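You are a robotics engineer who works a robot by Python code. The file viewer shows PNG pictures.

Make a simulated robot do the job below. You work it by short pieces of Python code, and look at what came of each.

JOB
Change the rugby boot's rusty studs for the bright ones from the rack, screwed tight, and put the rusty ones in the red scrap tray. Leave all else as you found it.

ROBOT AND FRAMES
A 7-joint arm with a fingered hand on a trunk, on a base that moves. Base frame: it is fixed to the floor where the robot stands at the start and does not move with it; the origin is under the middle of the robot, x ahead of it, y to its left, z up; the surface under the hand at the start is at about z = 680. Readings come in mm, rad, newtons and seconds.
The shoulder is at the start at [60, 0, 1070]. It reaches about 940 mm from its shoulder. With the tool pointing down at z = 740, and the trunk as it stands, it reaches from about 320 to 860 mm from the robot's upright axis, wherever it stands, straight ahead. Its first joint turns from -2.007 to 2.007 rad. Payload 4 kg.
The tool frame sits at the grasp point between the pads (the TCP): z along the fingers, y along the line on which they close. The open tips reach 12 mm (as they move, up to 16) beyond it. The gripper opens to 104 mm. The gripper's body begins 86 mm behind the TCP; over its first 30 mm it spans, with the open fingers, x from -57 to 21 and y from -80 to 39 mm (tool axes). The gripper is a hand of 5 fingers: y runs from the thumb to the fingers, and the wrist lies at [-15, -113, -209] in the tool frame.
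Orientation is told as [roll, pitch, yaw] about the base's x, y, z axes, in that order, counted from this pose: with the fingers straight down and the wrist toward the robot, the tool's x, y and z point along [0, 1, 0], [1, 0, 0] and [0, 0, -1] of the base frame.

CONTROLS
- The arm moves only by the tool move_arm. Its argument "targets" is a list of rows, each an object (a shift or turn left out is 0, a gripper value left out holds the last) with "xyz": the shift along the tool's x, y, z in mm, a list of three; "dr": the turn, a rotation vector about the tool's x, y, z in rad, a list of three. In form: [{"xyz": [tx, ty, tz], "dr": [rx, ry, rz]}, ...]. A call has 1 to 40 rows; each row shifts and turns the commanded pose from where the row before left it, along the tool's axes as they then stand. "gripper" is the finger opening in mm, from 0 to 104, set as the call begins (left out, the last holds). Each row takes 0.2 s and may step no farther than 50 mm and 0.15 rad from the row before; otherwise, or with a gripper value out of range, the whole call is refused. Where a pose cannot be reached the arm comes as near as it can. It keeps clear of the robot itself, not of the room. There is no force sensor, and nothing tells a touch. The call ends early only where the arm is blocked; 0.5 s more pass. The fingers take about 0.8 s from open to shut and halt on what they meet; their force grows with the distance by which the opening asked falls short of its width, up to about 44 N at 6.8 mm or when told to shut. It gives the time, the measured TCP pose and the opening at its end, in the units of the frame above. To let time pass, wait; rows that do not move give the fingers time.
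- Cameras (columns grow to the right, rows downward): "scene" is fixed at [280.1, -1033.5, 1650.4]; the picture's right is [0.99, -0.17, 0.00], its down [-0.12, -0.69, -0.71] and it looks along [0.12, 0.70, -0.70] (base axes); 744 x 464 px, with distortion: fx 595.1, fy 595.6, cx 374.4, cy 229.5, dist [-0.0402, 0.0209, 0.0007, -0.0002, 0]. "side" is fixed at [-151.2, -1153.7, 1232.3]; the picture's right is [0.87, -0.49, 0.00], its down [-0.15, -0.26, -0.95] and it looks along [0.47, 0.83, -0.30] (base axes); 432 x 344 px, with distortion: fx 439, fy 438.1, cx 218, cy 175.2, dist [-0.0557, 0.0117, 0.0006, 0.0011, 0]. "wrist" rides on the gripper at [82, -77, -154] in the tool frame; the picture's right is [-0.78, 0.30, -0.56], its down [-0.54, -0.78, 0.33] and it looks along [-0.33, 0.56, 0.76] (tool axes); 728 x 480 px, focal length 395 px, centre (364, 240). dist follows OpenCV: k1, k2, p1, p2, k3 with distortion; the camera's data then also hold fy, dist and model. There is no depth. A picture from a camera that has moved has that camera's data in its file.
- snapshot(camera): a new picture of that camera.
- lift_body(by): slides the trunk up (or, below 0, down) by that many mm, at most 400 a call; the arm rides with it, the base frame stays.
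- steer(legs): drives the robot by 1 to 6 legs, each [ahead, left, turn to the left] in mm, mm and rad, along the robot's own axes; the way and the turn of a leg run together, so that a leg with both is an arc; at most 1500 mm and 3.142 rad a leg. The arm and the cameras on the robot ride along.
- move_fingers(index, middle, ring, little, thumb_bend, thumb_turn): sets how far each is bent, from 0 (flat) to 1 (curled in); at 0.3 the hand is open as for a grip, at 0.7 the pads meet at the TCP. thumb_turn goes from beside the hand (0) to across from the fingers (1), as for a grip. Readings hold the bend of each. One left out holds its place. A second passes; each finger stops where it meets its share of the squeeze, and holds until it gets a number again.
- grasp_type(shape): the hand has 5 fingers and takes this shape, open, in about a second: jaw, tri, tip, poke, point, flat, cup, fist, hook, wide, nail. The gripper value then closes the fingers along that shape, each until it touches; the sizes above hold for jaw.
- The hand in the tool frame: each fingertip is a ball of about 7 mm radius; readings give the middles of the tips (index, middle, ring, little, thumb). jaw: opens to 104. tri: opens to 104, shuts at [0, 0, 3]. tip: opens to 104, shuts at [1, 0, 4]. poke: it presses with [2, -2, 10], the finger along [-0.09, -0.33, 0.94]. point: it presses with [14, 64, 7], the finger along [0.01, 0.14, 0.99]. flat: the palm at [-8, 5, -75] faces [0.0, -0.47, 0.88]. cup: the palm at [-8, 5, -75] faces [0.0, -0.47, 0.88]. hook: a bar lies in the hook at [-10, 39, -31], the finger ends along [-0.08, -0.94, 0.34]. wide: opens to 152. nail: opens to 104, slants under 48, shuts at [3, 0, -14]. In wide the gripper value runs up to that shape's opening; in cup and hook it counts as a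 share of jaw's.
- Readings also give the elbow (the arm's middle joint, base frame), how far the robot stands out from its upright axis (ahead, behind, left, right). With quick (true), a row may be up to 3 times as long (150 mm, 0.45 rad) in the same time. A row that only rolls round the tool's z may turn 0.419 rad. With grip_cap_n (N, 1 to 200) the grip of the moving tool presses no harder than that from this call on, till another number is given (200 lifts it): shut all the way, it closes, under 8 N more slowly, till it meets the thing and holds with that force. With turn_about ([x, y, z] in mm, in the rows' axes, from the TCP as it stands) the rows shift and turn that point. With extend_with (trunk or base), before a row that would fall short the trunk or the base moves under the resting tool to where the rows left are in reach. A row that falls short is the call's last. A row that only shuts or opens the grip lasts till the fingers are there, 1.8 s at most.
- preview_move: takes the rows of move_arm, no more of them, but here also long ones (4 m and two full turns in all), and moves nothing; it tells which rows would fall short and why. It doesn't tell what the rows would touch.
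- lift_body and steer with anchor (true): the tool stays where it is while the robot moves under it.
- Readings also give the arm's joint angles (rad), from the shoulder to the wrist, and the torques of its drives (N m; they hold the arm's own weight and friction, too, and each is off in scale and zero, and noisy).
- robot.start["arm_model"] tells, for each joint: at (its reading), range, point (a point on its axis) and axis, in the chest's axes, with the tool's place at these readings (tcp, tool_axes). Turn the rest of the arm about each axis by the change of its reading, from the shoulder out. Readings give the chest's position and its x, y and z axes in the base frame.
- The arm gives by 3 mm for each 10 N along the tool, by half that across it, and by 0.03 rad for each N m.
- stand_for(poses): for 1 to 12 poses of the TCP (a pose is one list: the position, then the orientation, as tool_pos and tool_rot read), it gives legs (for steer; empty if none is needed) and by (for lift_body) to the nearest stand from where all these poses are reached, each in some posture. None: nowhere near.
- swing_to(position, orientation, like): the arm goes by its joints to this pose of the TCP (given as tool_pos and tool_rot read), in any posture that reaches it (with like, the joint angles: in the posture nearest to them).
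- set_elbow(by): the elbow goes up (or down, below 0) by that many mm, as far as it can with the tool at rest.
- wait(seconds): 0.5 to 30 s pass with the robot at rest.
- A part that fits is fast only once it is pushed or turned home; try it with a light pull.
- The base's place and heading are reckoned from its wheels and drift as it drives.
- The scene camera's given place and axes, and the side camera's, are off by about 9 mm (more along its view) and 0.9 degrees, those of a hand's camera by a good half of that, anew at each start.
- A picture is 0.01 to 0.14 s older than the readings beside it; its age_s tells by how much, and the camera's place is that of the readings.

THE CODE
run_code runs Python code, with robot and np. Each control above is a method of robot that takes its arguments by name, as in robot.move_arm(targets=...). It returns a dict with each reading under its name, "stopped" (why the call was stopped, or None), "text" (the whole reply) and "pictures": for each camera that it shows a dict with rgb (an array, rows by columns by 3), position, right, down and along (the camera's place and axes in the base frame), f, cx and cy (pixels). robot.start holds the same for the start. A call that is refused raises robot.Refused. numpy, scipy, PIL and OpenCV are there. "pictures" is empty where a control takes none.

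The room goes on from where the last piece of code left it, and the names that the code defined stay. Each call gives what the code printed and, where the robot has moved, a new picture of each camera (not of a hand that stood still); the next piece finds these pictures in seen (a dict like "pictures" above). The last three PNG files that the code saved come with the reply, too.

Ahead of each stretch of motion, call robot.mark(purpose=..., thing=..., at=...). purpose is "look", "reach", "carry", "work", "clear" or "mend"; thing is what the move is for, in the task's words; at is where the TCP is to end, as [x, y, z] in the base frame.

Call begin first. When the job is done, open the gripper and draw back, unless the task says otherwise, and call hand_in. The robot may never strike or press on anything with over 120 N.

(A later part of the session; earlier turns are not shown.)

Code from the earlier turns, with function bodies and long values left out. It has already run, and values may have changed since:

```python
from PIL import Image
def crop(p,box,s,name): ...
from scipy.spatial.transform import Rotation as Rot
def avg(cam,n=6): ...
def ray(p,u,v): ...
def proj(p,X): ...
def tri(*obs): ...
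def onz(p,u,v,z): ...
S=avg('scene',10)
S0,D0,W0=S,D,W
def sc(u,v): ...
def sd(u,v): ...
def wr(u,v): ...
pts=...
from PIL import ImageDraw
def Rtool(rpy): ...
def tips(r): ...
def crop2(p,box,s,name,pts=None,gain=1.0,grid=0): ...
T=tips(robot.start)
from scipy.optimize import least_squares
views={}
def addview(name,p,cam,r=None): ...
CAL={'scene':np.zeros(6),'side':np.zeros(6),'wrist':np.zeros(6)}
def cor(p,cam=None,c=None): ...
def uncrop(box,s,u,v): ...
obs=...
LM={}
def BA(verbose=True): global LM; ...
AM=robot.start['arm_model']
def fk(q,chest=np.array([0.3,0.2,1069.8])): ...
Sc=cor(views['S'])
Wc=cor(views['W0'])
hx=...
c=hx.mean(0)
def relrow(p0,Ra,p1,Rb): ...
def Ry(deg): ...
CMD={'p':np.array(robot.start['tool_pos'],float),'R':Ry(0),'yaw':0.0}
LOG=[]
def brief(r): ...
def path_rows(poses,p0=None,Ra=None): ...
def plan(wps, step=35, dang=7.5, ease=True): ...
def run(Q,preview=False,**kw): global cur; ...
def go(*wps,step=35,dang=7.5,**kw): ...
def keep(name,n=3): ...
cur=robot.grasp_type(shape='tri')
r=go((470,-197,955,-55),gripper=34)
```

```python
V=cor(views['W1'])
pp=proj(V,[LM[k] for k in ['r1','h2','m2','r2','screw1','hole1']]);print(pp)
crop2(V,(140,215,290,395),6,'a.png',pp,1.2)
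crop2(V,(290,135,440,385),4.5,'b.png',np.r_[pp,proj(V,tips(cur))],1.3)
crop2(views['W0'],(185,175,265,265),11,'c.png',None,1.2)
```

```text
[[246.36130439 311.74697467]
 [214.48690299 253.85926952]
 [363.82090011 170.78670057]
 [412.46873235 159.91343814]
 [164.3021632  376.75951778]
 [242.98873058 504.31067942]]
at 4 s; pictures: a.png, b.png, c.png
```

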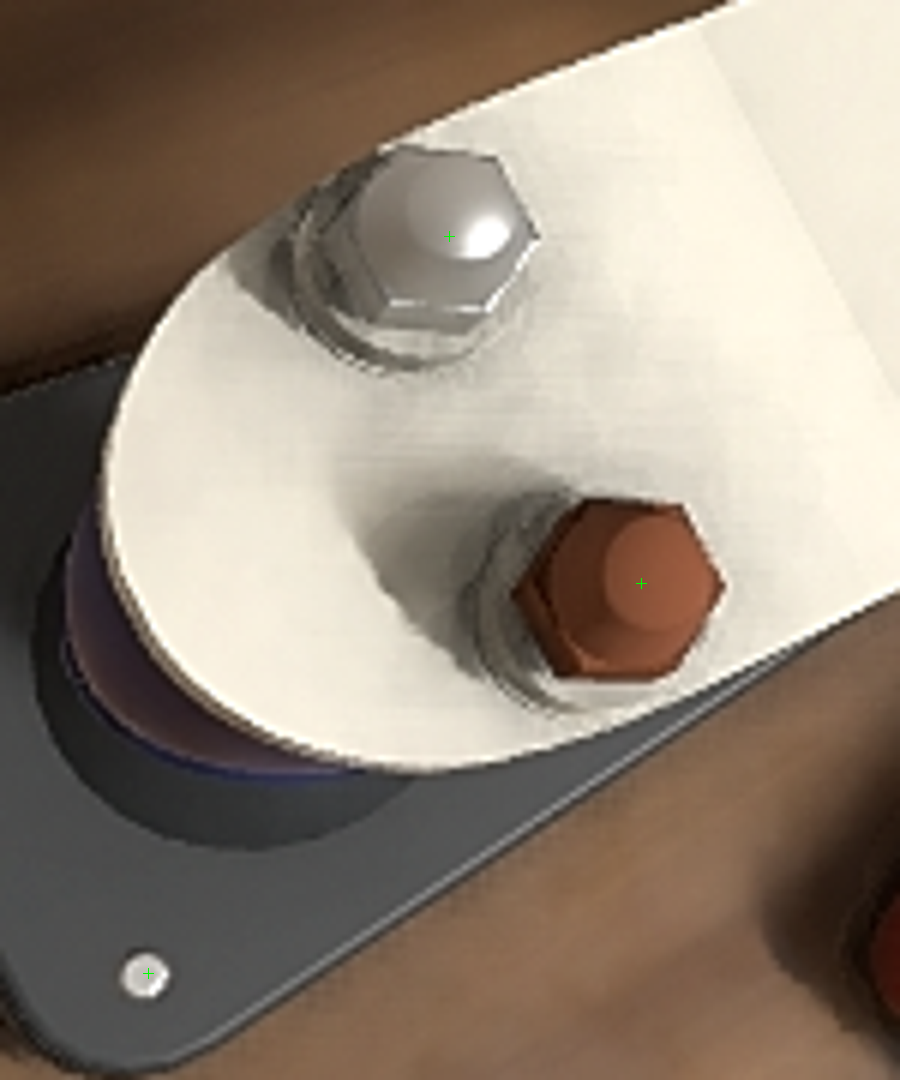

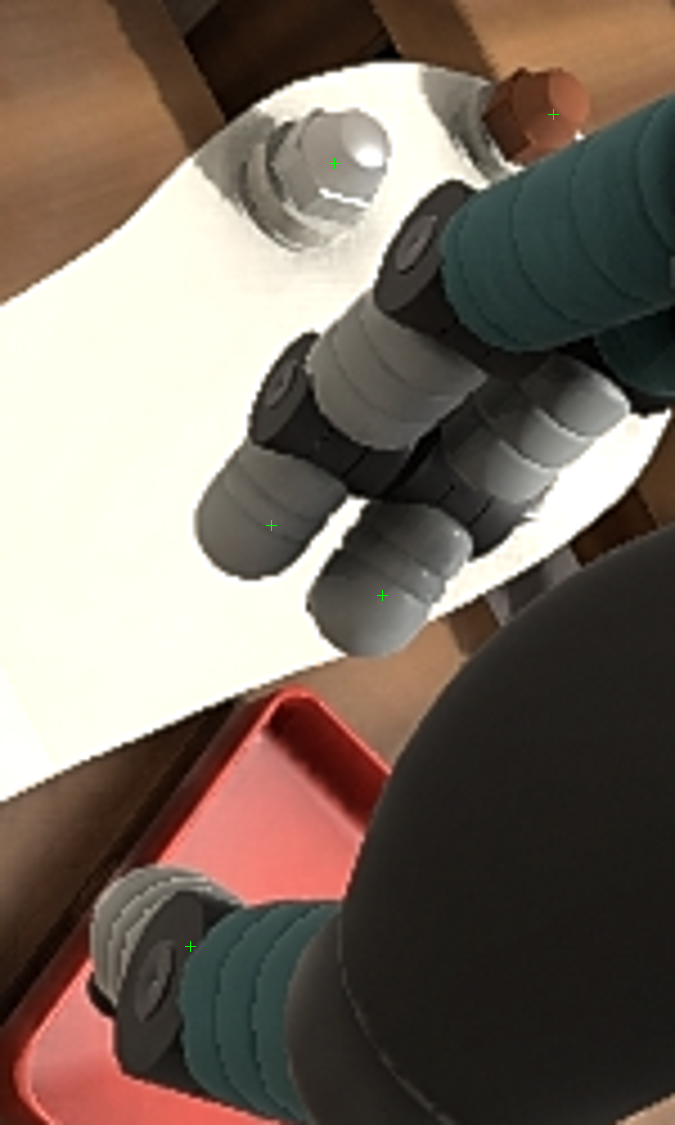

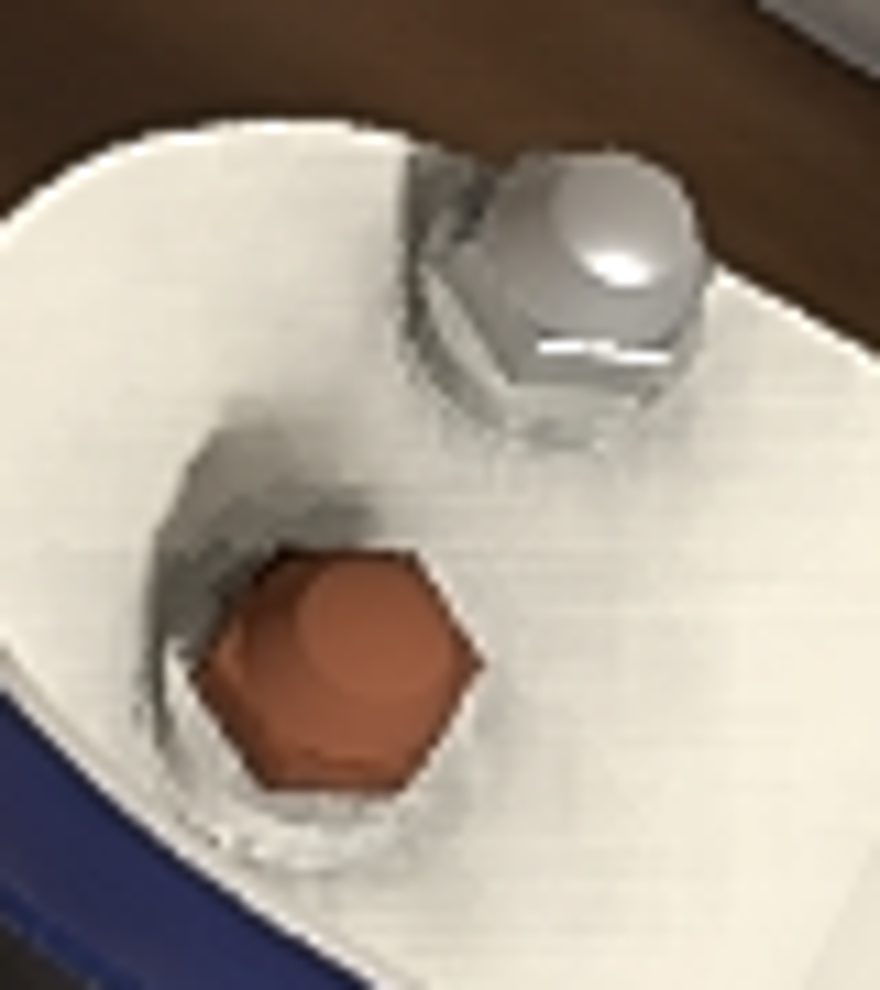

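```python
a=lambda u,v:uncrop((140,215),6,u,v); b=lambda u,v:uncrop((290,135),4.5,u,v); c_=lambda u,v:uncrop((185,175),11,u,v)
obs+=[('W1','screw1',*a(144,975),.5),('W1','r1top',*a(654,571),.5),('W0','r1top',*c_(367,622),.5),
('W1','r1c',*a(683,505),.5),('W0','r1c',*c_(485,662),.5),('W1','hole2',290.3,461,.7)]
T1=tips(cur)
obs+=[('W1',T1[0],*b(256,520),1.5),('W1',T1[1],*b(368,597),1.5)]
BA()
r=go((487,-183,897,-88))
keep('W2')
V=cor(views['W2'])
pp=proj(V,[LM[k] for k in ['r1top','r1c','screw1']]);print(pp)
crop2(V,(210,200,390,380),6,'a.png',np.r_[pp,proj(V,tips(cur))],1.2)
```

```text
scene [ 2.2  2.1 -4.3] [-0.0106  0.01    0.0015]
side [-0.1 -3.8  1.4] [ 0.0085  0.0038 -0.0008]
wrist [11.   5.6 -3.8] [-0.0036 -0.0061 -0.0044]
bA [280.7 106.3 691.6] [2.6 7.5 5.4]
bB [323.5  -5.9 701.4] [2.3 5.9 4.8]
corner [296.3 -33.6 684. ] [2.2 5.6 4.8]
f1 [ 492.1 -382.5  876.5] [2.5 4.  3.8]
h2 [ 530.1 -181.1  861.4] [1.7 1.5 2.5]
hole1 [ 333.4 -164.   696.3] [1.3 1.4 2.5]
hole2 [ 335.2 -219.4  696. ] [1.3 1.1 2.1]
knob [322.6  36.2 717.3] [2.4 6.4 4.9]
m1 [ 482.5 -322.1  878.6] [1.3 1.4 2. ]
m2 [ 548.8 -319.6  878.5] [1.6 1.5 2.1]
r1 [ 487.3 -182.4  862.9] [1.5 1.4 2.4]
r1c [ 492.8 -190.9  865.1] [0.6 0.7 1.5]
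r1top [ 487.5 -181.8  872.3] [0.5 0.7 1.4]
r2 [ 544.5 -382.4  879.7] [2.8 4.1 3.8]
screw1 [ 470.6 -152.1  693.5] [0.8 0.9 2.4]
screw2 [ 483.3 -330.   694.3] [1.2 1.1 2.4]
big []
stopped None t 5.7 pos [484.6, -182.9, 896.0] rot(deg) [ -0.1  -0.1 -87.9] w 34.7 | cmd [ 487. -183.  897.] -88.0
  tips [[7.5, 24.0, 4.1], [-9.0, 24.2, 3.7], [-25.3, -6.7, -54.9], [-36.2, -8.0, -62.1], [-0.8, -25.1, 2.6]] bend [0.57, 0.57, 0.95, 0.96, 0.56, 1.0]
  q [-0.379, 0.663, -0.703, 1.88, -0.391, 0.611, 1.667] tau [-0.76, -13.75, -3.39, -5.3, -0.38, 0.08, 0.04] elbow [258.7, 78.5, 1347.7] chest [2.7, 0.0, 1070.4]
[[320.18044596 308.80091502]
 [312.78803081 292.29764093]
 [222.67155563 390.29637514]]
at 6 s; pictures: scene, wrist, side, a.png
```

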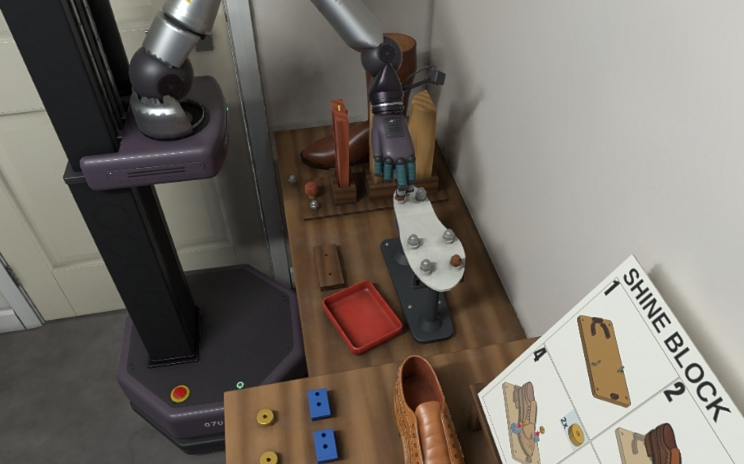

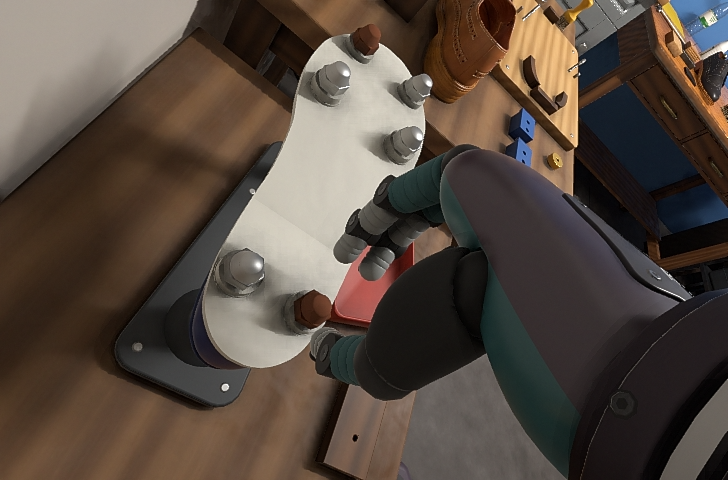

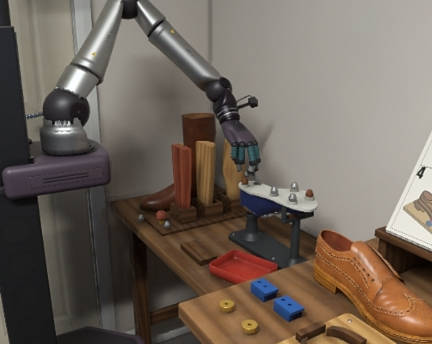

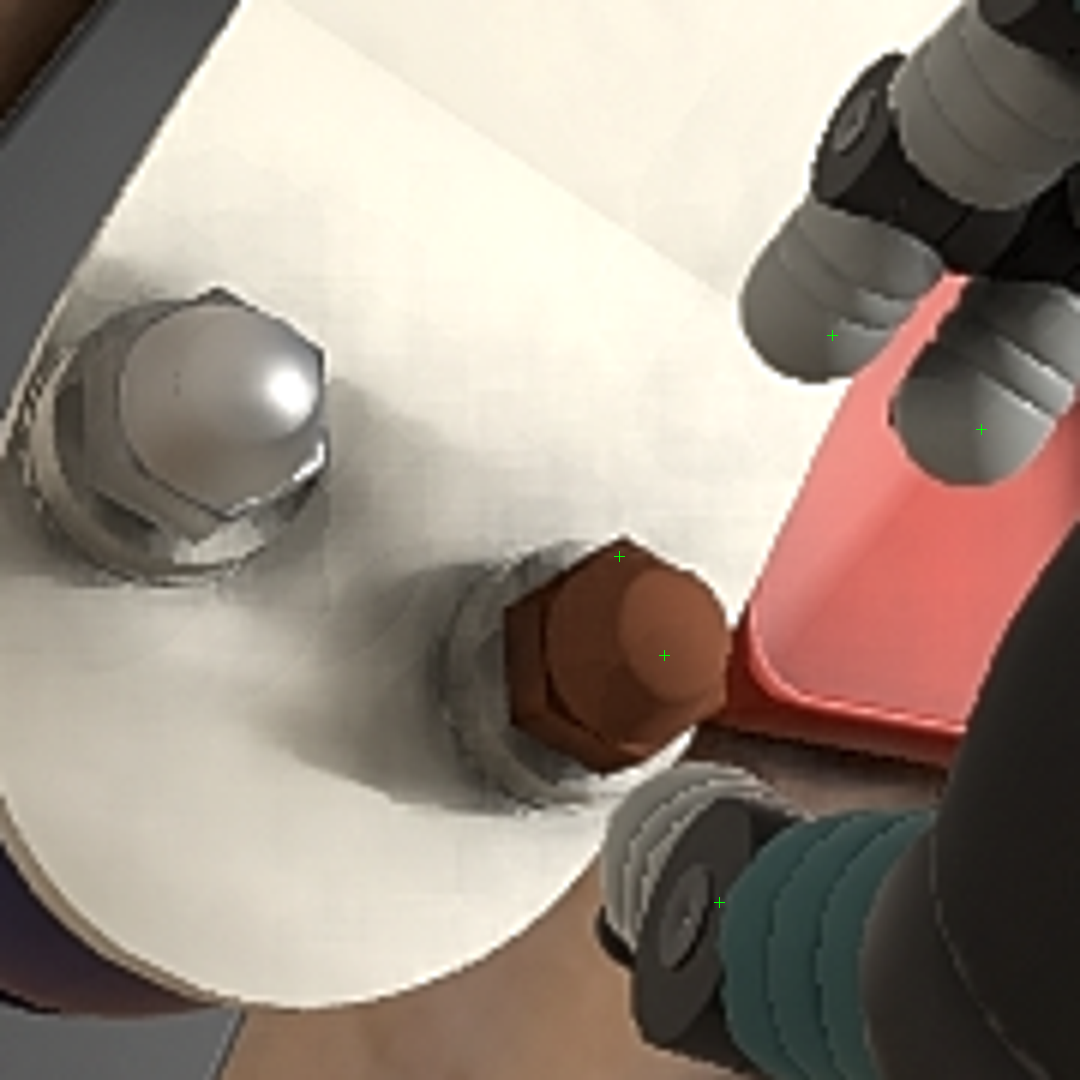

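```python
# generic BA: landmarks: name (free point), array (fixed), ('tool',xyz) or ('hex',stud,level,k)
STUD={'r1':np.array([487.5,-182,859,2.0])}   # x,y,z of the hexagon's underside, corner azimuth
SHP=np.array([11.4,6.0,13.0])  # corner radius, hex height, rusty top height
VP={}
def studpt(st,shp,level,k):
    if level=='top': return st[:3]+[0,0,shp[2]]
    if level=='c0': return st[:3]
    an=np.radians(st[3]+60*k)
    return st[:3]+[shp[0]*np.cos(an),shp[0]*np.sin(an),shp[1] if level=='t' else 0]
def vcor(name,c=None,d=None):
    v=views[name];q=cor(v,c=c)
    if v['cam']=='wrist':
        d=VP.get(name,np.zeros(6)) if d is None else d
        Rr=Rot.from_rotvec(d[3:]).as_matrix()
        q['position']=v['tp']+d[:3]+Rr@(q['position']-v['tp'])
        for k in('right','down','along'): q[k]=Rr@q[k]
    return q
def fproj(p,X):
    X=np.asarray(X,float)-p['position'];z=X@p['along'];x=X@p['right']/z;y=X@p['down']/z
    if 'dist' in p:
        k1,k2,p1,p2,k3=p['dist'];r2=x*x+y*y;g=1+k1*r2+k2*r2*r2
        x,y=x*g+2*p1*x*y+p2*(r2+2*x*x),y*g+p1*(r2+2*y*y)+2*p2*x*y
    return np.stack([p['f']*x+p['cx'],p.get('fy',p['f'])*y+p['cy']],-1)
obs=[o for o in obs if not(o[0][0]=='W' and not isinstance(o[1],str)) and not(isinstance(o[1],str) and o[1] in('r1top','r1c','r1'))]
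tl=lambda r,i:('tool',np.array(r['fingertips'][i]))
for i,uv in {0:(370,255),1:(443,316),2:(530,356)}.items(): obs.append(('W0',tl(robot.start,i),*uncrop((260,130),3.4,*uv),2.5))
obs+=[('W1',tl(cur,0),*b(256,520),2.5),('W1',tl(cur,1),*b(368,597),2.5)]
def BA(show=None):
    global LM,SHP
    names=sorted({o[1] for o in obs if isinstance(o[1],str)});wv=[k for k in views if views[k]['cam']=='wrist' and any(o[0]==k for o in obs)]
    blocks={('c',c):CAL[c] for c in CAL}
    for n in names: blocks[('l',n)]=LM[n] if n in LM else tri(*[(vcor(o[0]),o[2],o[3]) for o in obs if isinstance(o[1],str) and o[1]==n])[0]
    for k in wv: blocks[('v',k)]=VP.get(k,np.zeros(6))
    for k in STUD: blocks[('s',k)]=STUD[k]
    blocks[('shp',0)]=SHP
    idx={};i=0
    for k,v in blocks.items(): idx[k]=slice(i,i+len(v));i+=len(v)
    x0=np.concatenate(list(blocks.values())).astype(float);xs=np.ones(len(x0))
    for k in idx:
        if k[0] in 'cv': xs[idx[k]]=[1,1,1,.002,.002,.002]
    def res(x):
        g=lambda *k:x[idx[k]]
        V={k:vcor(k,g('c',views[k]['cam']),g('v',k) if k in wv else None) for k in {o[0] for o in obs}}
        r=[]
        for vw,l,u,v,s in obs:
            if isinstance(l,str): X=g('l',l);p=V[vw]
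            elif isinstance(l,tuple) and l[0]=='tool': X=views[vw]['tp']+views[vw]['tR']@l[1];p=cor(views[vw],c=g('c','wrist'))
            elif isinstance(l,tuple): X=studpt(g('s',l[1]),g('shp',0),l[2],l[3]);p=V[vw]
            else: X=l;p=V[vw]
            r+=list((fproj(p,X)-(u,v))/s)
        for c in CAL: r+=list(g('c',c)/((.8 if c=='wrist' else 1)*np.array([6,6,10,.01,.01,.01])))
        for k in wv: r+=list(g('v',k)/np.array([.6,.6,.6,.002,.002,.002]))
        for k in STUD: r+=list((g('s',k)-STUD[k])/50)
        return np.array(r)
    s=least_squares(res,x0,x_scale=xs,loss='soft_l1',f_scale=2);x=s.x
    sg=np.sqrt(np.diag(np.linalg.pinv(s.jac.T@s.jac)))
    for k in idx:
        v=x[idx[k]]
        if k[0]=='c':CAL[k[1]]=v
        if k[0]=='l':LM[k[1]]=v
        if k[0]=='v':VP[k[1]]=v
        if k[0]=='s':STUD[k[1]]=v
        if k[0]=='shp':SHP=v
        if show is None or k[0] in('c','s','shp') or k[1] in show: print(k,v.round(4 if k[0] in 'cv' else 1).tolist(),sg[idx[k]].round(1).tolist())
    r=res(x);print('big',[(o[0],o[1],(r[2*i:2*i+2]*o[4]).round(1).tolist()) for i,o in enumerate(obs) if np.abs(r[2*i:2*i+2]).max()>2])
def addhex(view,stud,box,s,d,sig=.5):
    for (lv,k),uv in d.items(): obs.append((view,('hex',stud,lv,k),*uncrop(box,s,*uv),sig))
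addhex('W2','r1',(210,200),6,{('top',0):(674,635),('t',-1):(624,538),('t',0):(546,592),('t',1):(548,707),('b',0):(505,610),('b',1):(511,724),('b',2):(600,773)})
addhex('W1','r1',(140,215),6,{('top',0):(654,571),('t',-1):(683,505),('t',-2):(727,586),('b',1):(512,594),('b',2):(560,678),('b',3):(660,680)})
addhex('W0','r1',(185,175),11,{('top',0):(367,622),('t',0):(412,550),('t',-1):(485,662),('b',2):(190,668),('b',3):(268,790),('b',4):(395,797)})
def blob(p,u,v,rad=5,dark=False):
    g=p['rgb'].astype(float).mean(2);u0,v0=int(round(u)),int(round(v))
    for it in range(3):
        w=g[v0-rad:v0+rad+1,u0-rad:u0+rad+1];w=-w if dark else w
        lo=np.median(np.r_[w[0],w[-1],w[:,0],w[:,-1]]);w=np.clip((w-lo)/(w.max()-lo),0,1);w=np.clip((w-.25)/.3,0,1)
        yy,xx=np.mgrid[-rad:rad+1,-rad:rad+1];uu=u0+(w*xx).sum()/w.sum();vv=v0+(w*yy).sum()/w.sum();u0,v0=int(round(uu)),int(round(vv))
    return uu,vv
obs=[o for o in obs if not(o[0][0]=='W' and isinstance(o[1],str) and o[1][:2] in('sc','ho'))]
for vw,n,u,v in [('W0','screw1',145,281),('W0','screw2',281,341),('W1','screw1',164,377),('W1','screw3',124,304),('W2','screw1',224,387),('W2','screw3',137,347),('W0','hole1',71,406),('W0','hole2',128,426),('W1','hole2',290,461),('W2','hole2',355,437)]:
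    uv=blob(views[vw],u,v,7,n[0]=='h');print(vw,n,np.round(uv,1));obs.append((vw,n,*uv,.4))
BA()
for k in ['W1','W2']: print(fk(views[k]['r']['joint angles'])[0],views[k]['r']['robot x, y, heading'])
crop2(views['W2'],(295,10,445,180),6.5,'a.png',None,1.2)
crop2(views['W1'],(380,135,440,185),16,'b.png',None,1.2)
```

```text
W0 screw1 [145.1 282. ]
W0 screw2 [280.7 341.3]
W1 screw1 [163.8 377.2]
W1 screw3 [124.7 303.7]
W2 screw1 [224.8 386.9]
W2 screw3 [137.3 346.4]
W0 hole1 [ 71.4 406.3]
W0 hole2 [128.1 426. ]
W1 hole2 [289.6 461. ]
W2 hole2 [354.8 437.6]
('c', 'scene') [1.9514, 2.4898, -5.2829, -0.0104, 0.0104, -0.001] [4.3, 4.3, 6.2, 0.0, 0.0, 0.0]
('c', 'side') [0.7558, -1.3972, 0.9863, 0.0105, 0.0034, -0.0039] [4.8, 5.1, 6.5, 0.0, 0.0, 0.0]
('c', 'wrist') [8.0615, 6.5285, -6.9235, -0.0004, 0.0064, -0.0029] [1.4, 1.2, 2.8, 0.0, 0.0, 0.0]
('l', 'bA') [280.7, 104.9, 692.0] [2.6, 7.6, 5.5]
('l', 'bB') [323.6, -7.2, 701.8] [2.3, 6.0, 4.8]
('l', 'corner') [296.4, -35.0, 684.3] [2.3, 5.8, 4.8]
('l', 'f1') [492.4, -383.0, 877.0] [2.5, 4.0, 3.8]
('l', 'h2') [530.3, -181.2, 861.8] [1.7, 1.6, 2.5]
('l', 'hole1') [333.9, -165.0, 696.6] [1.4, 1.5, 2.5]
('l', 'hole2') [335.6, -219.8, 694.7] [1.3, 1.3, 2.3]
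('l', 'knob') [322.5, 34.9, 717.7] [2.4, 6.5, 4.9]
('l', 'm1') [482.5, -322.9, 879.1] [1.4, 1.5, 2.0]
('l', 'm2') [548.8, -320.5, 879.6] [1.6, 1.6, 2.1]
('l', 'r2') [544.8, -382.9, 880.4] [2.8, 4.1, 3.8]
('l', 'screw1') [470.4, -154.1, 696.6] [1.0, 1.2, 2.5]
('l', 'screw2') [483.5, -331.8, 696.0] [1.2, 1.1, 2.4]
('l', 'screw3') [546.7, -150.8, 701.2] [1.2, 1.3, 4.6]
('v', 'W0') [-0.3345, 0.4304, -0.4637, 0.0005, 0.0004, -0.0004] [0.6, 0.6, 0.6, 0.0, 0.0, 0.0]
('v', 'W1') [0.6173, -1.1054, 0.1783, 0.0008, -0.0001, -0.003] [0.5, 0.6, 0.6, 0.0, 0.0, 0.0]
('v', 'W2') [-0.1469, 0.5743, 0.3711, -0.0014, 0.0012, 0.0049] [0.5, 0.6, 0.6, 0.0, 0.0, 0.0]
('s', 'r1') [487.9, -182.4, 858.0, 1.3] [0.7, 0.9, 1.4, 0.7]
('shp', 0) [10.3, 7.7, 14.5] [0.2, 0.4, 0.6]
big [('W2', 'screw1', [-0.9, 0.3]), ('W1', 'hole2', [-1.3, 0.2]), ('W2', 'hole2', [12.9, -53.0])]
[ 468.40520703 -197.24690054  955.42986221] [1.1, 0.8, -0.001]
[ 483.68252587 -183.38083414  896.45691539] [1.1, 0.8, -0.001]
at 6 s; pictures: a.png, b.png
```

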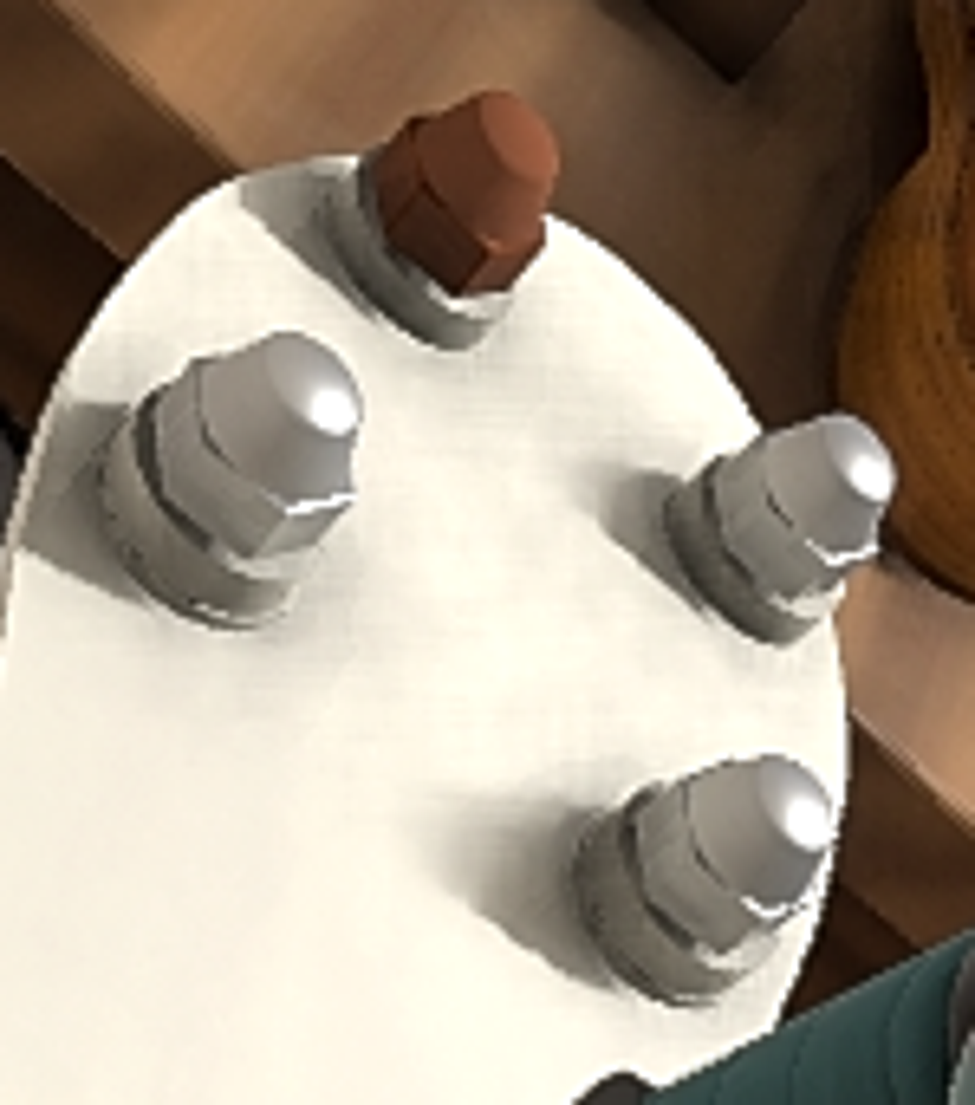

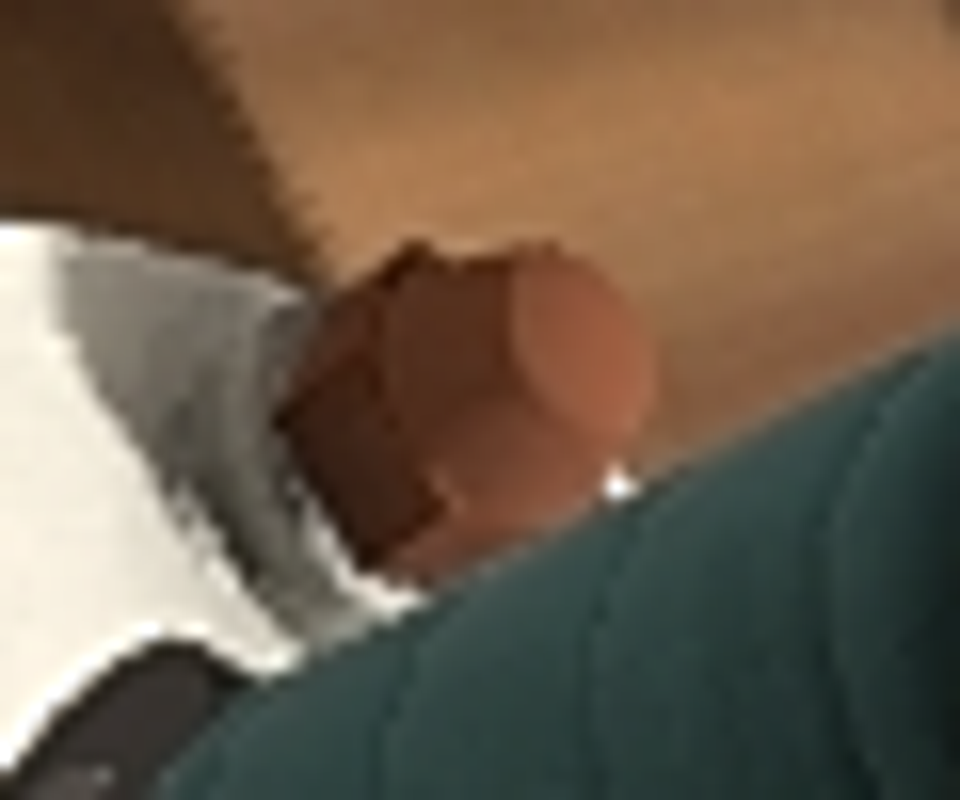

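```python
obs=[(o[0],'hole1',*o[2:]) if (o[0]=='W2' and o[1]=='hole2') else o for o in obs if not(isinstance(o[1],str) and o[1]=='r2')]
STUD['r2']=np.array([545,-383,874,0.])
addhex('W2','r2',(295,10),6.5,{('top',0):(520,143),('t',0):(412,118),('t',1):(422,182),('t',2):(489,256),('t',3):(545,235),('b',1):(383,228),('b',2):(455,297),('b',3):(510,290)},.6)
addhex('W1','r2',(380,135),16,{('top',0):(583,352),('t',0):(412,245),('t',2):(447,497),('b',1):(275,410),('b',2):(362,567)},.6)
obs+=[('S',('hex','r2','top',0),*sc(836,575),1),('D',('hex','r2','top',0),*sd(997,298),1)]
BA(['bA','bB','screw1','screw2','screw3','hole1','hole2','W0','W1','W2'])
def wire(st,shp=None):
    shp=SHP if shp is None else shp
    L=[]
    for k in range(6):
        L+=[(studpt(st,shp,'b',k),studpt(st,shp,'b',k+1)),(studpt(st,shp,'t',k),studpt(st,shp,'t',k+1)),(studpt(st,shp,'b',k),studpt(st,shp,'t',k))]
    L.append((studpt(st,shp,'c0',0),studpt(st,shp,'top',0)));return L
def show(p,box,s,name,lines=(),pts=(),gain=1.2,gamma=1):
    a=np.clip(255*(p['rgb']/255.)**gamma*gain,0,255).astype(np.uint8)
    im=Image.fromarray(a).crop(box); im=im.resize((int(im.width*s),int(im.height*s)),Image.BICUBIC);d=ImageDraw.Draw(im)
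    f=lambda X:tuple((fproj(p,X)+.5-box[:2])*s)
    for A,B in lines: d.line([f(A),f(B)],fill=(0,255,0))
    for X in pts:
        x,y=f(X);d.line([x-6,y,x+6,y],fill=(0,255,255));d.line([x,y-6,x,y+6],fill=(0,255,255))
    im.save(name)
show(vcor('W2'),(270,270,350,350),11,'a.png',wire(STUD['r1']))
show(vcor('W2'),(330,10,400,80),11,'b.png',wire(STUD['r2']))
```

```text
('c', 'scene') [3.5806, 0.2963, -3.8263, -0.0124, 0.0086, 0.0007] [4.3, 4.2, 5.9, 0.0, 0.0, 0.0]
('c', 'side') [0.1861, -2.6256, 2.9175, 0.0096, 0.0039, -0.0015] [4.8, 5.1, 6.1, 0.0, 0.0, 0.0]
('c', 'wrist') [9.5021, 4.8959, -3.0311, -0.0075, 0.0012, -0.0059] [1.2, 1.1, 2.1, 0.0, 0.0, 0.0]
('l', 'bA') [280.0, 102.1, 693.9] [2.6, 7.5, 5.3]
('l', 'bB') [322.8, -9.2, 703.3] [2.3, 5.9, 4.7]
('l', 'hole1') [333.2, -166.4, 698.0] [1.2, 1.4, 2.1]
('l', 'hole2') [334.9, -221.1, 697.3] [1.2, 1.2, 2.1]
('l', 'screw1') [469.3, -154.6, 695.8] [0.9, 1.1, 2.3]
('l', 'screw2') [482.2, -331.9, 696.3] [1.1, 1.0, 2.3]
('l', 'screw3') [545.5, -151.9, 697.1] [1.1, 1.2, 4.0]
('v', 'W0') [-0.2397, 0.4886, -0.2456, 0.0008, 0.0001, 0.0012] [0.6, 0.6, 0.6, 0.0, 0.0, 0.0]
('v', 'W1') [0.5915, -0.8311, 0.5398, -0.001, 0.0006, -0.0005] [0.4, 0.5, 0.5, 0.0, 0.0, 0.0]
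('v', 'W2') [-0.293, 0.371, -0.089, 0.0006, -0.0001, -0.0004] [0.5, 0.5, 0.5, 0.0, 0.0, 0.0]
('s', 'r1') [487.4, -183.5, 858.0, 1.4] [0.7, 0.8, 1.2, 0.6]
('s', 'r2') [544.9, -382.0, 873.6, -0.1] [1.1, 1.7, 1.4, 1.4]
('shp', 0) [10.2, 7.6, 14.4] [0.1, 0.3, 0.4]
big [('W2', ('hex', 'r2', 't', 3), [0.4, 1.6])]
at 6 s; pictures: a.png, b.png
```

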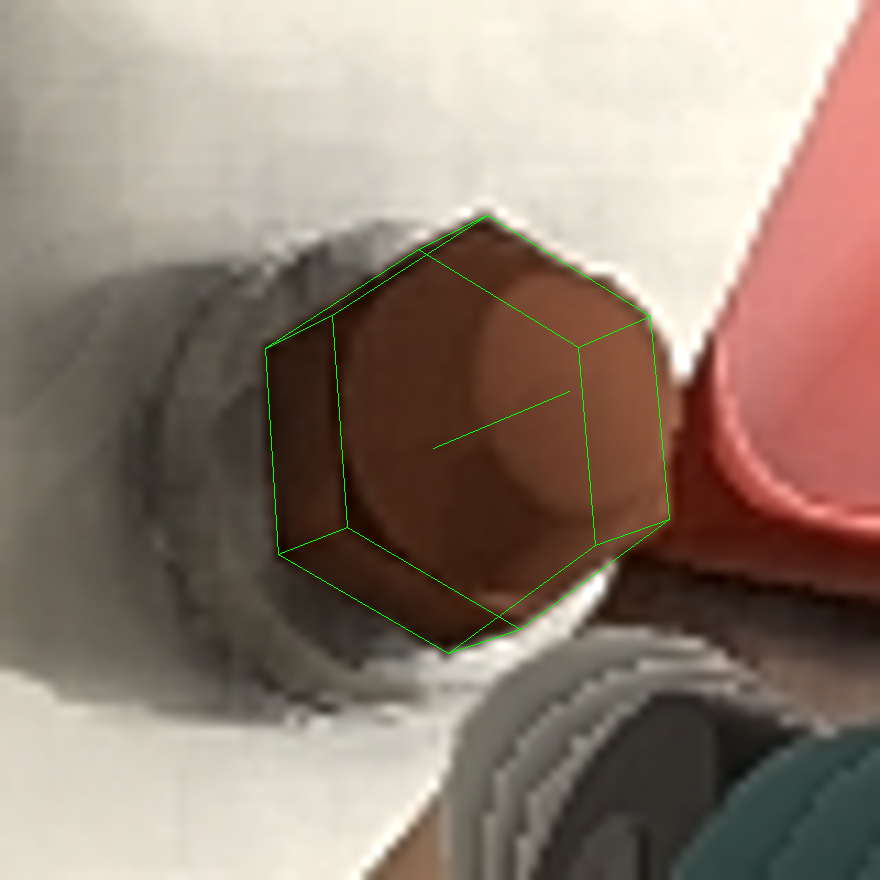

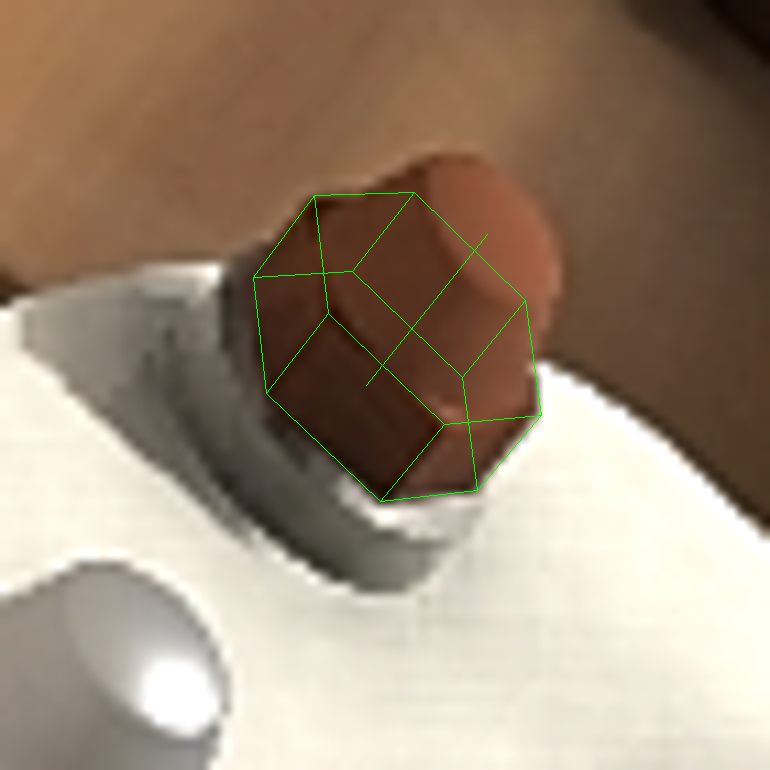

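```python
def circ(c,r,n=36):
    P_=[np.array(c)+[r*np.cos(t),r*np.sin(t),0] for t in np.linspace(0,2*np.pi,n+1)];return list(zip(P_[:-1],P_[1:]))
s1=STUD['r1'][:3];s2=STUD['r2'][:3]
show(vcor('W2'),(270,270,350,350),11,'a.png',circ(s1,12)+circ(s1-[0,0,5],12.5),gain=1.1)
show(vcor('W2'),(330,10,400,80),11,'b.png',circ(s2,12)+circ(s2-[0,0,5],12.5),gain=1.1)
show(vcor('W1'),(205,280,275,350),11,'c.png',circ(s1,12)+circ(s1-[0,0,5],12.5),gain=1.1)
```

```text
at 6 s; pictures: a.png, b.png, c.png
```

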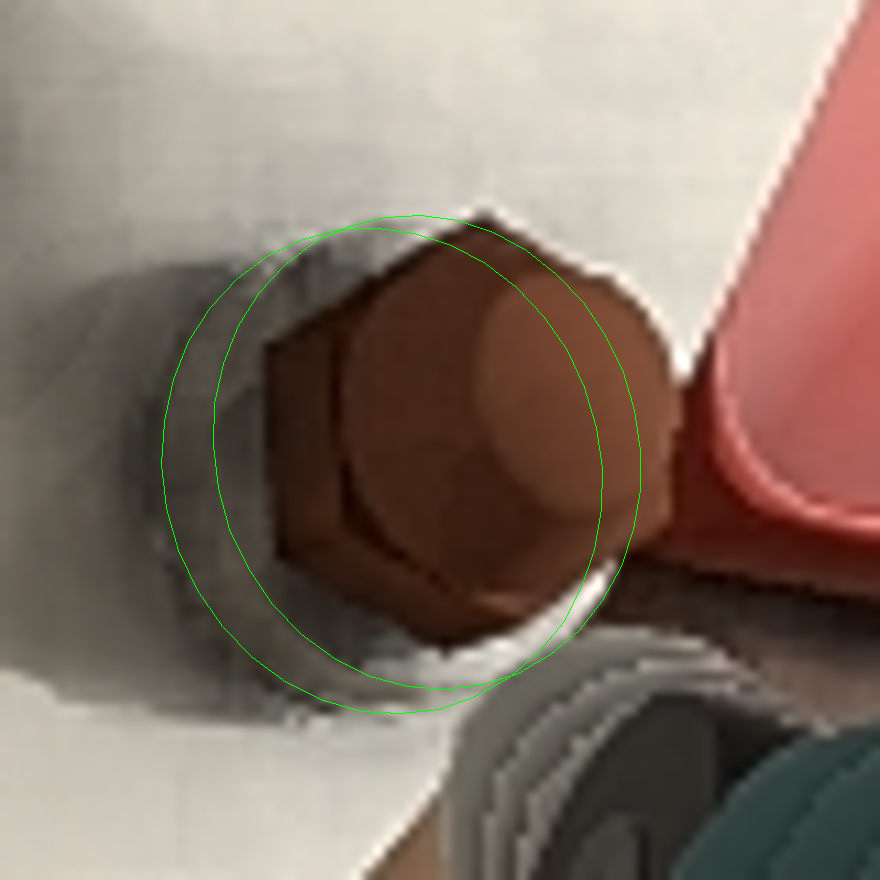

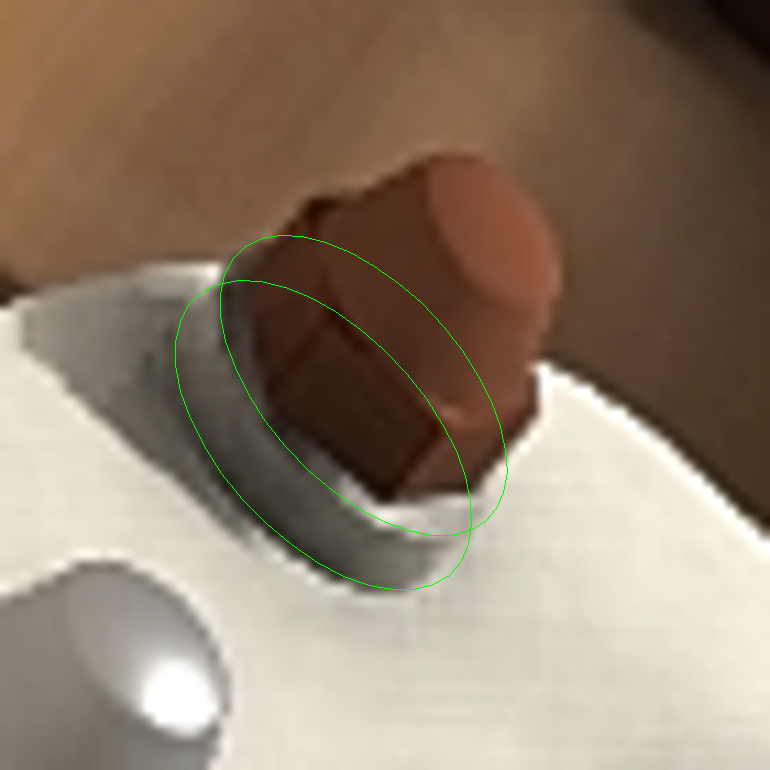

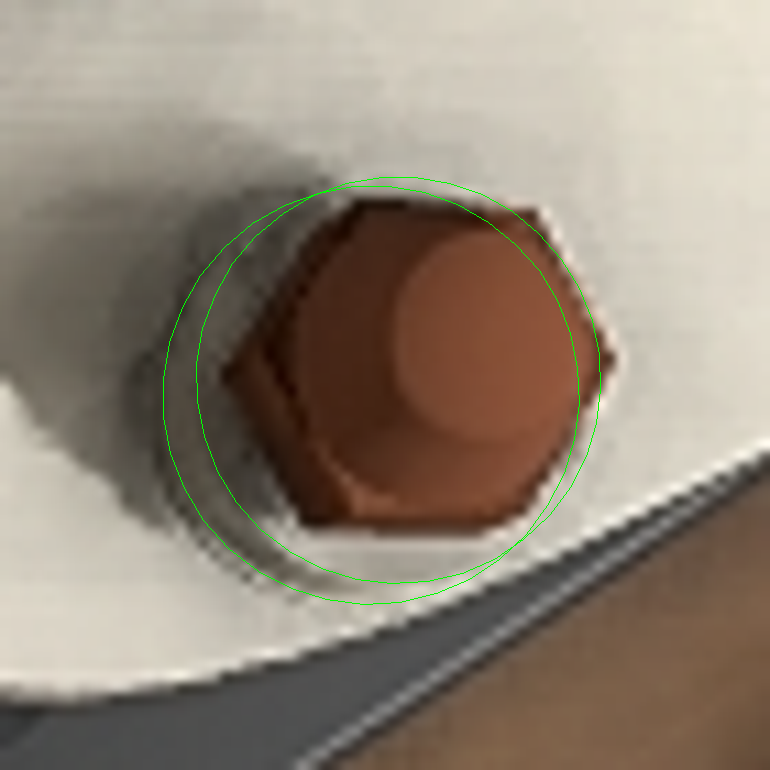

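```python
GC=np.array([-0.8,-0.4,0.])  # grip centre in the tool frame
def at(xy,z,yaw): 
    p=np.array([xy[0],xy[1],z])-Ry(yaw)@GC;return (*p,yaw)
def rebase(): CMD['p']=np.array(cur['tool_pos'],float)
rebase()
r=go(at(s1,880,-88.6),at(s1,867.5,-88.6),step=12,gripper=30)
keep('W3');V=vcor('W3')
show(V,(290,220,420,360),7,'a.png',wire(STUD['r1']),tips(cur))
```

```text
stopped None t 7.0 pos [489.3, -183.9, 867.5] rot(deg) [ -0.2  -0.1 -88.5] w 30.0 | cmd [ 488.2 -183.9  867.5] -88.6
  tips [[8.8, 22.3, 3.8], [-8.6, 21.2, 4.1], [-25.3, -6.7, -54.9], [-37.3, -7.8, -60.9], [-0.3, -22.4, 3.4]] bend [0.59, 0.59, 0.95, 0.96, 0.59, 1.0]
  q [-0.361, 0.744, -0.686, 1.866, -0.367, 0.562, 1.695] tau [-0.22, -14.75, -3.54, -4.76, -0.36, -0.06, -0.02] elbow [281.4, 83.0, 1329.0] chest [2.6, 0.0, 1070.4]
at 7 s; pictures: scene, wrist, side, a.png
```

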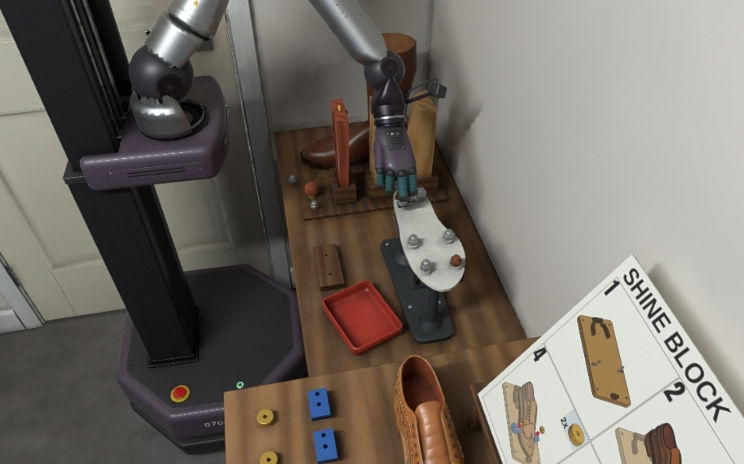

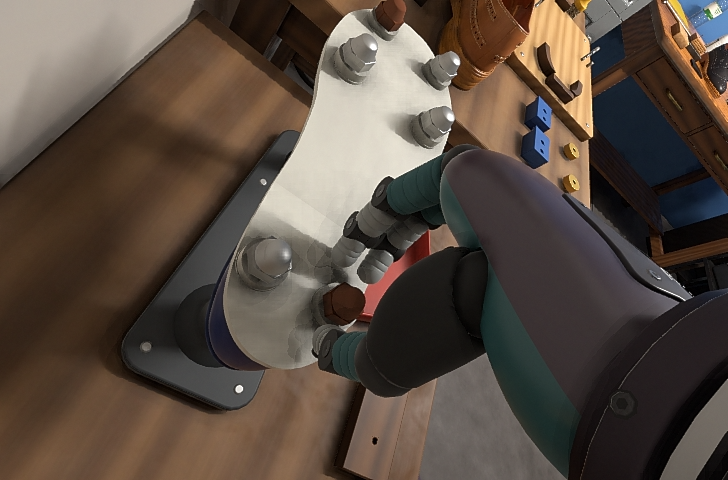

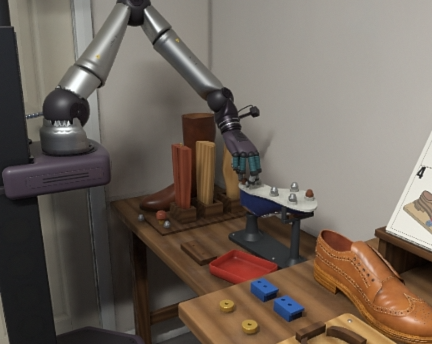

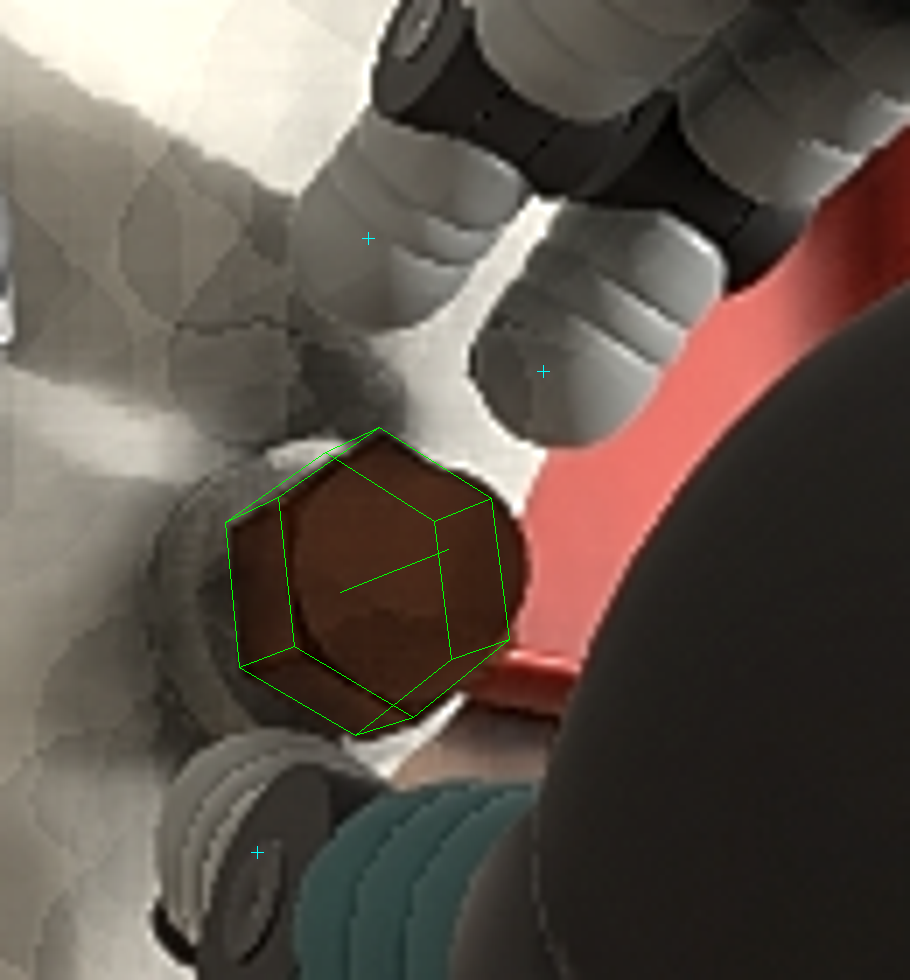

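```python
GC=np.array([-0.2,-0.4,0.])
rebase()
robot.mark(purpose='work',thing='unscrew the rusty stud at the heel',at=[487,-184,868])
r=run([at(s1,867.5,-88.6)]*3,gripper=0)
keep('W4');V=vcor('W4')
show(V,(290,220,420,360),7,'a.png',wire(STUD['r1']),tips(cur))
```

```text
stopped None t 8.2 pos [488.6, -185.5, 867.4] rot(deg) [ -0.2  -0.1 -88.5] w 13.7 | cmd [ 487.6 -183.9  867.5] -88.6
  tips [[8.6, 9.6, 4.1], [-8.3, 13.6, 3.4], [-25.3, -6.7, -54.9], [-37.3, -7.8, -60.9], [0.2, -16.2, 2.1]] bend [0.68, 0.65, 0.95, 0.96, 0.64, 1.0]
  q [-0.363, 0.744, -0.688, 1.871, -0.368, 0.559, 1.695] tau [-0.49, -14.53, -3.58, -4.5, -0.38, 0.03, -0.02] elbow [281.9, 84.9, 1329.6] chest [2.7, -0.2, 1070.4]
at 8 s; pictures: scene, wrist, side, a.png
```

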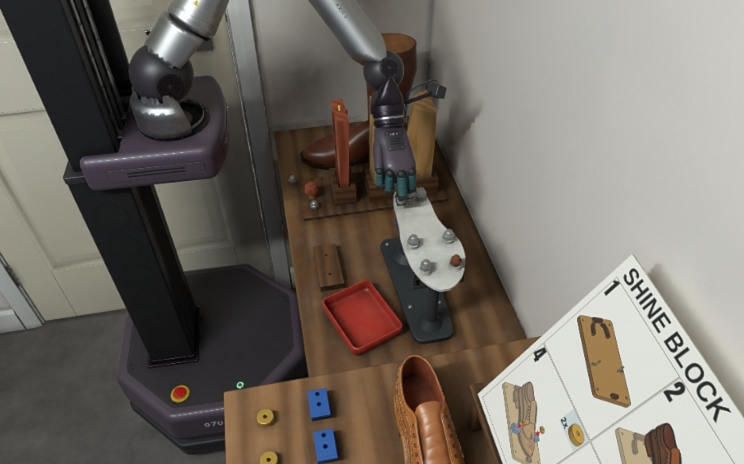

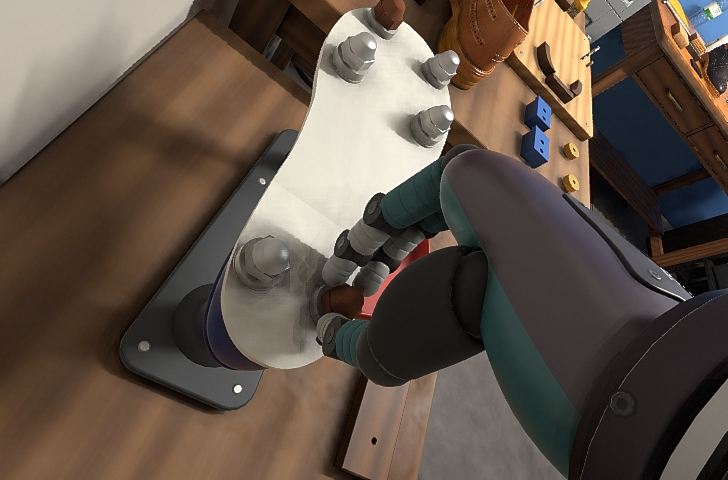

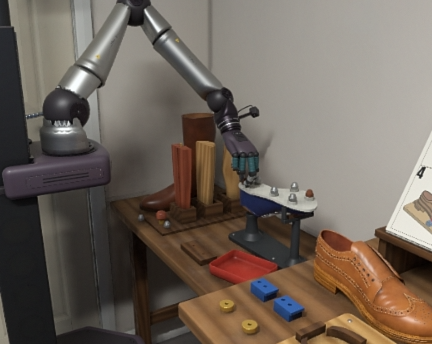

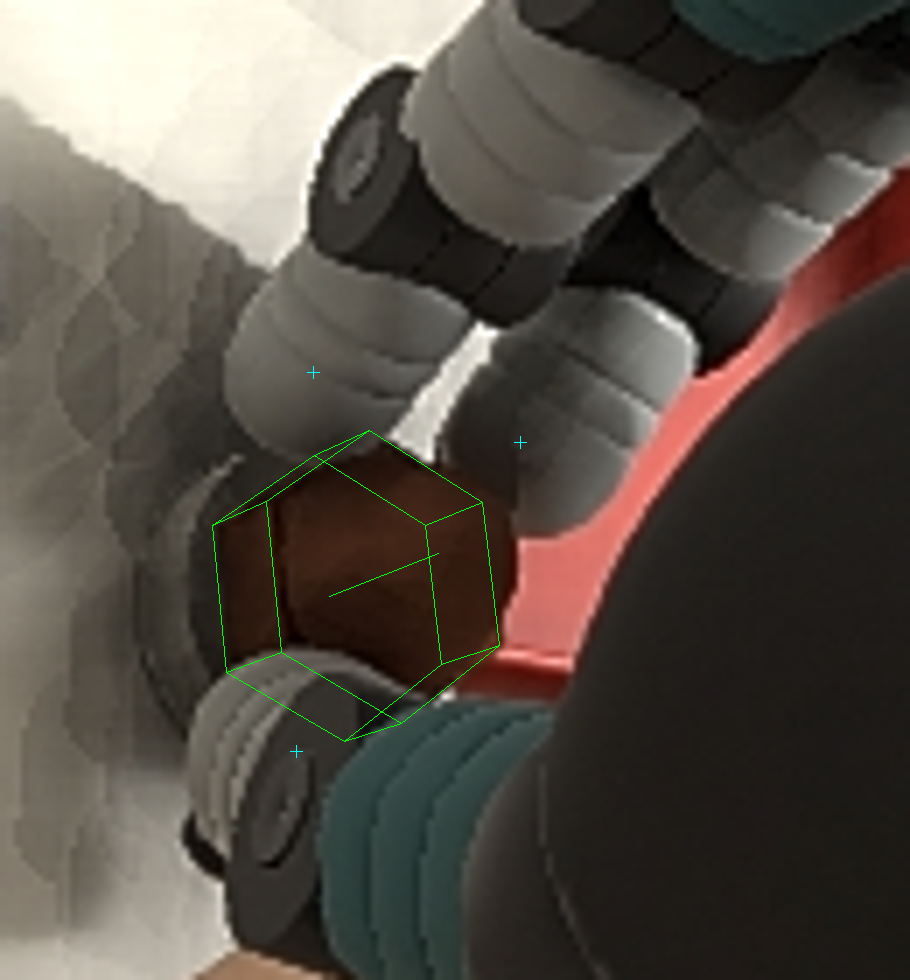

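```python
GC=np.array([-0.8,-1.5,0.])
def arc(xy,z0,z1,y0,y1,d=12,ease=(.4,.7)):
    n=int(np.ceil(abs(y1-y0)/d+2*sum(1-e for e in ease)));w=np.ones(n)
    for i,e in enumerate(ease):
        if n>2*len(ease): w[i]=w[-1-i]=e
    u=np.cumsum(w)/w.sum()
    return [at(xy,z0+(z1-z0)*t,y0+(y1-y0)*t) for t in u]
Q=arc(s1,867.5,867.8,-88.6,-28.6,7)
r=run(Q)
keep('W5');V=vcor('W5')
show(V,(290,220,420,360),7,'a.png',wire(STUD['r1']+[0,0,0,60]),tips(cur),gamma=.7)
```

```text
stopped None t 10.9 pos [490.9, -184.6, 870.2] rot(deg) [ -0.1  -0.4 -28.8] w 5.5 | cmd [ 489.1 -183.5  867.8] -28.6
  tips [[6.4, 4.7, 1.8], [-11.4, 7.4, 1.9], [-25.2, -4.2, -65.1], [-36.6, -5.6, -69.4], [11.8, -4.1, -2.0]] bend [0.71, 0.71, 1.0, 1.0, 0.68, 0.96]
  q [0.002, 0.55, -0.485, 2.091, -0.948, -0.182, 1.152] tau [-0.59, -11.52, -0.88, -3.5, -0.06, -0.24, -0.1] elbow [244.2, -1.9, 1364.6] chest [-0.9, -0.4, 1069.0]
at 11 s; pictures: scene, wrist, side, a.png
```

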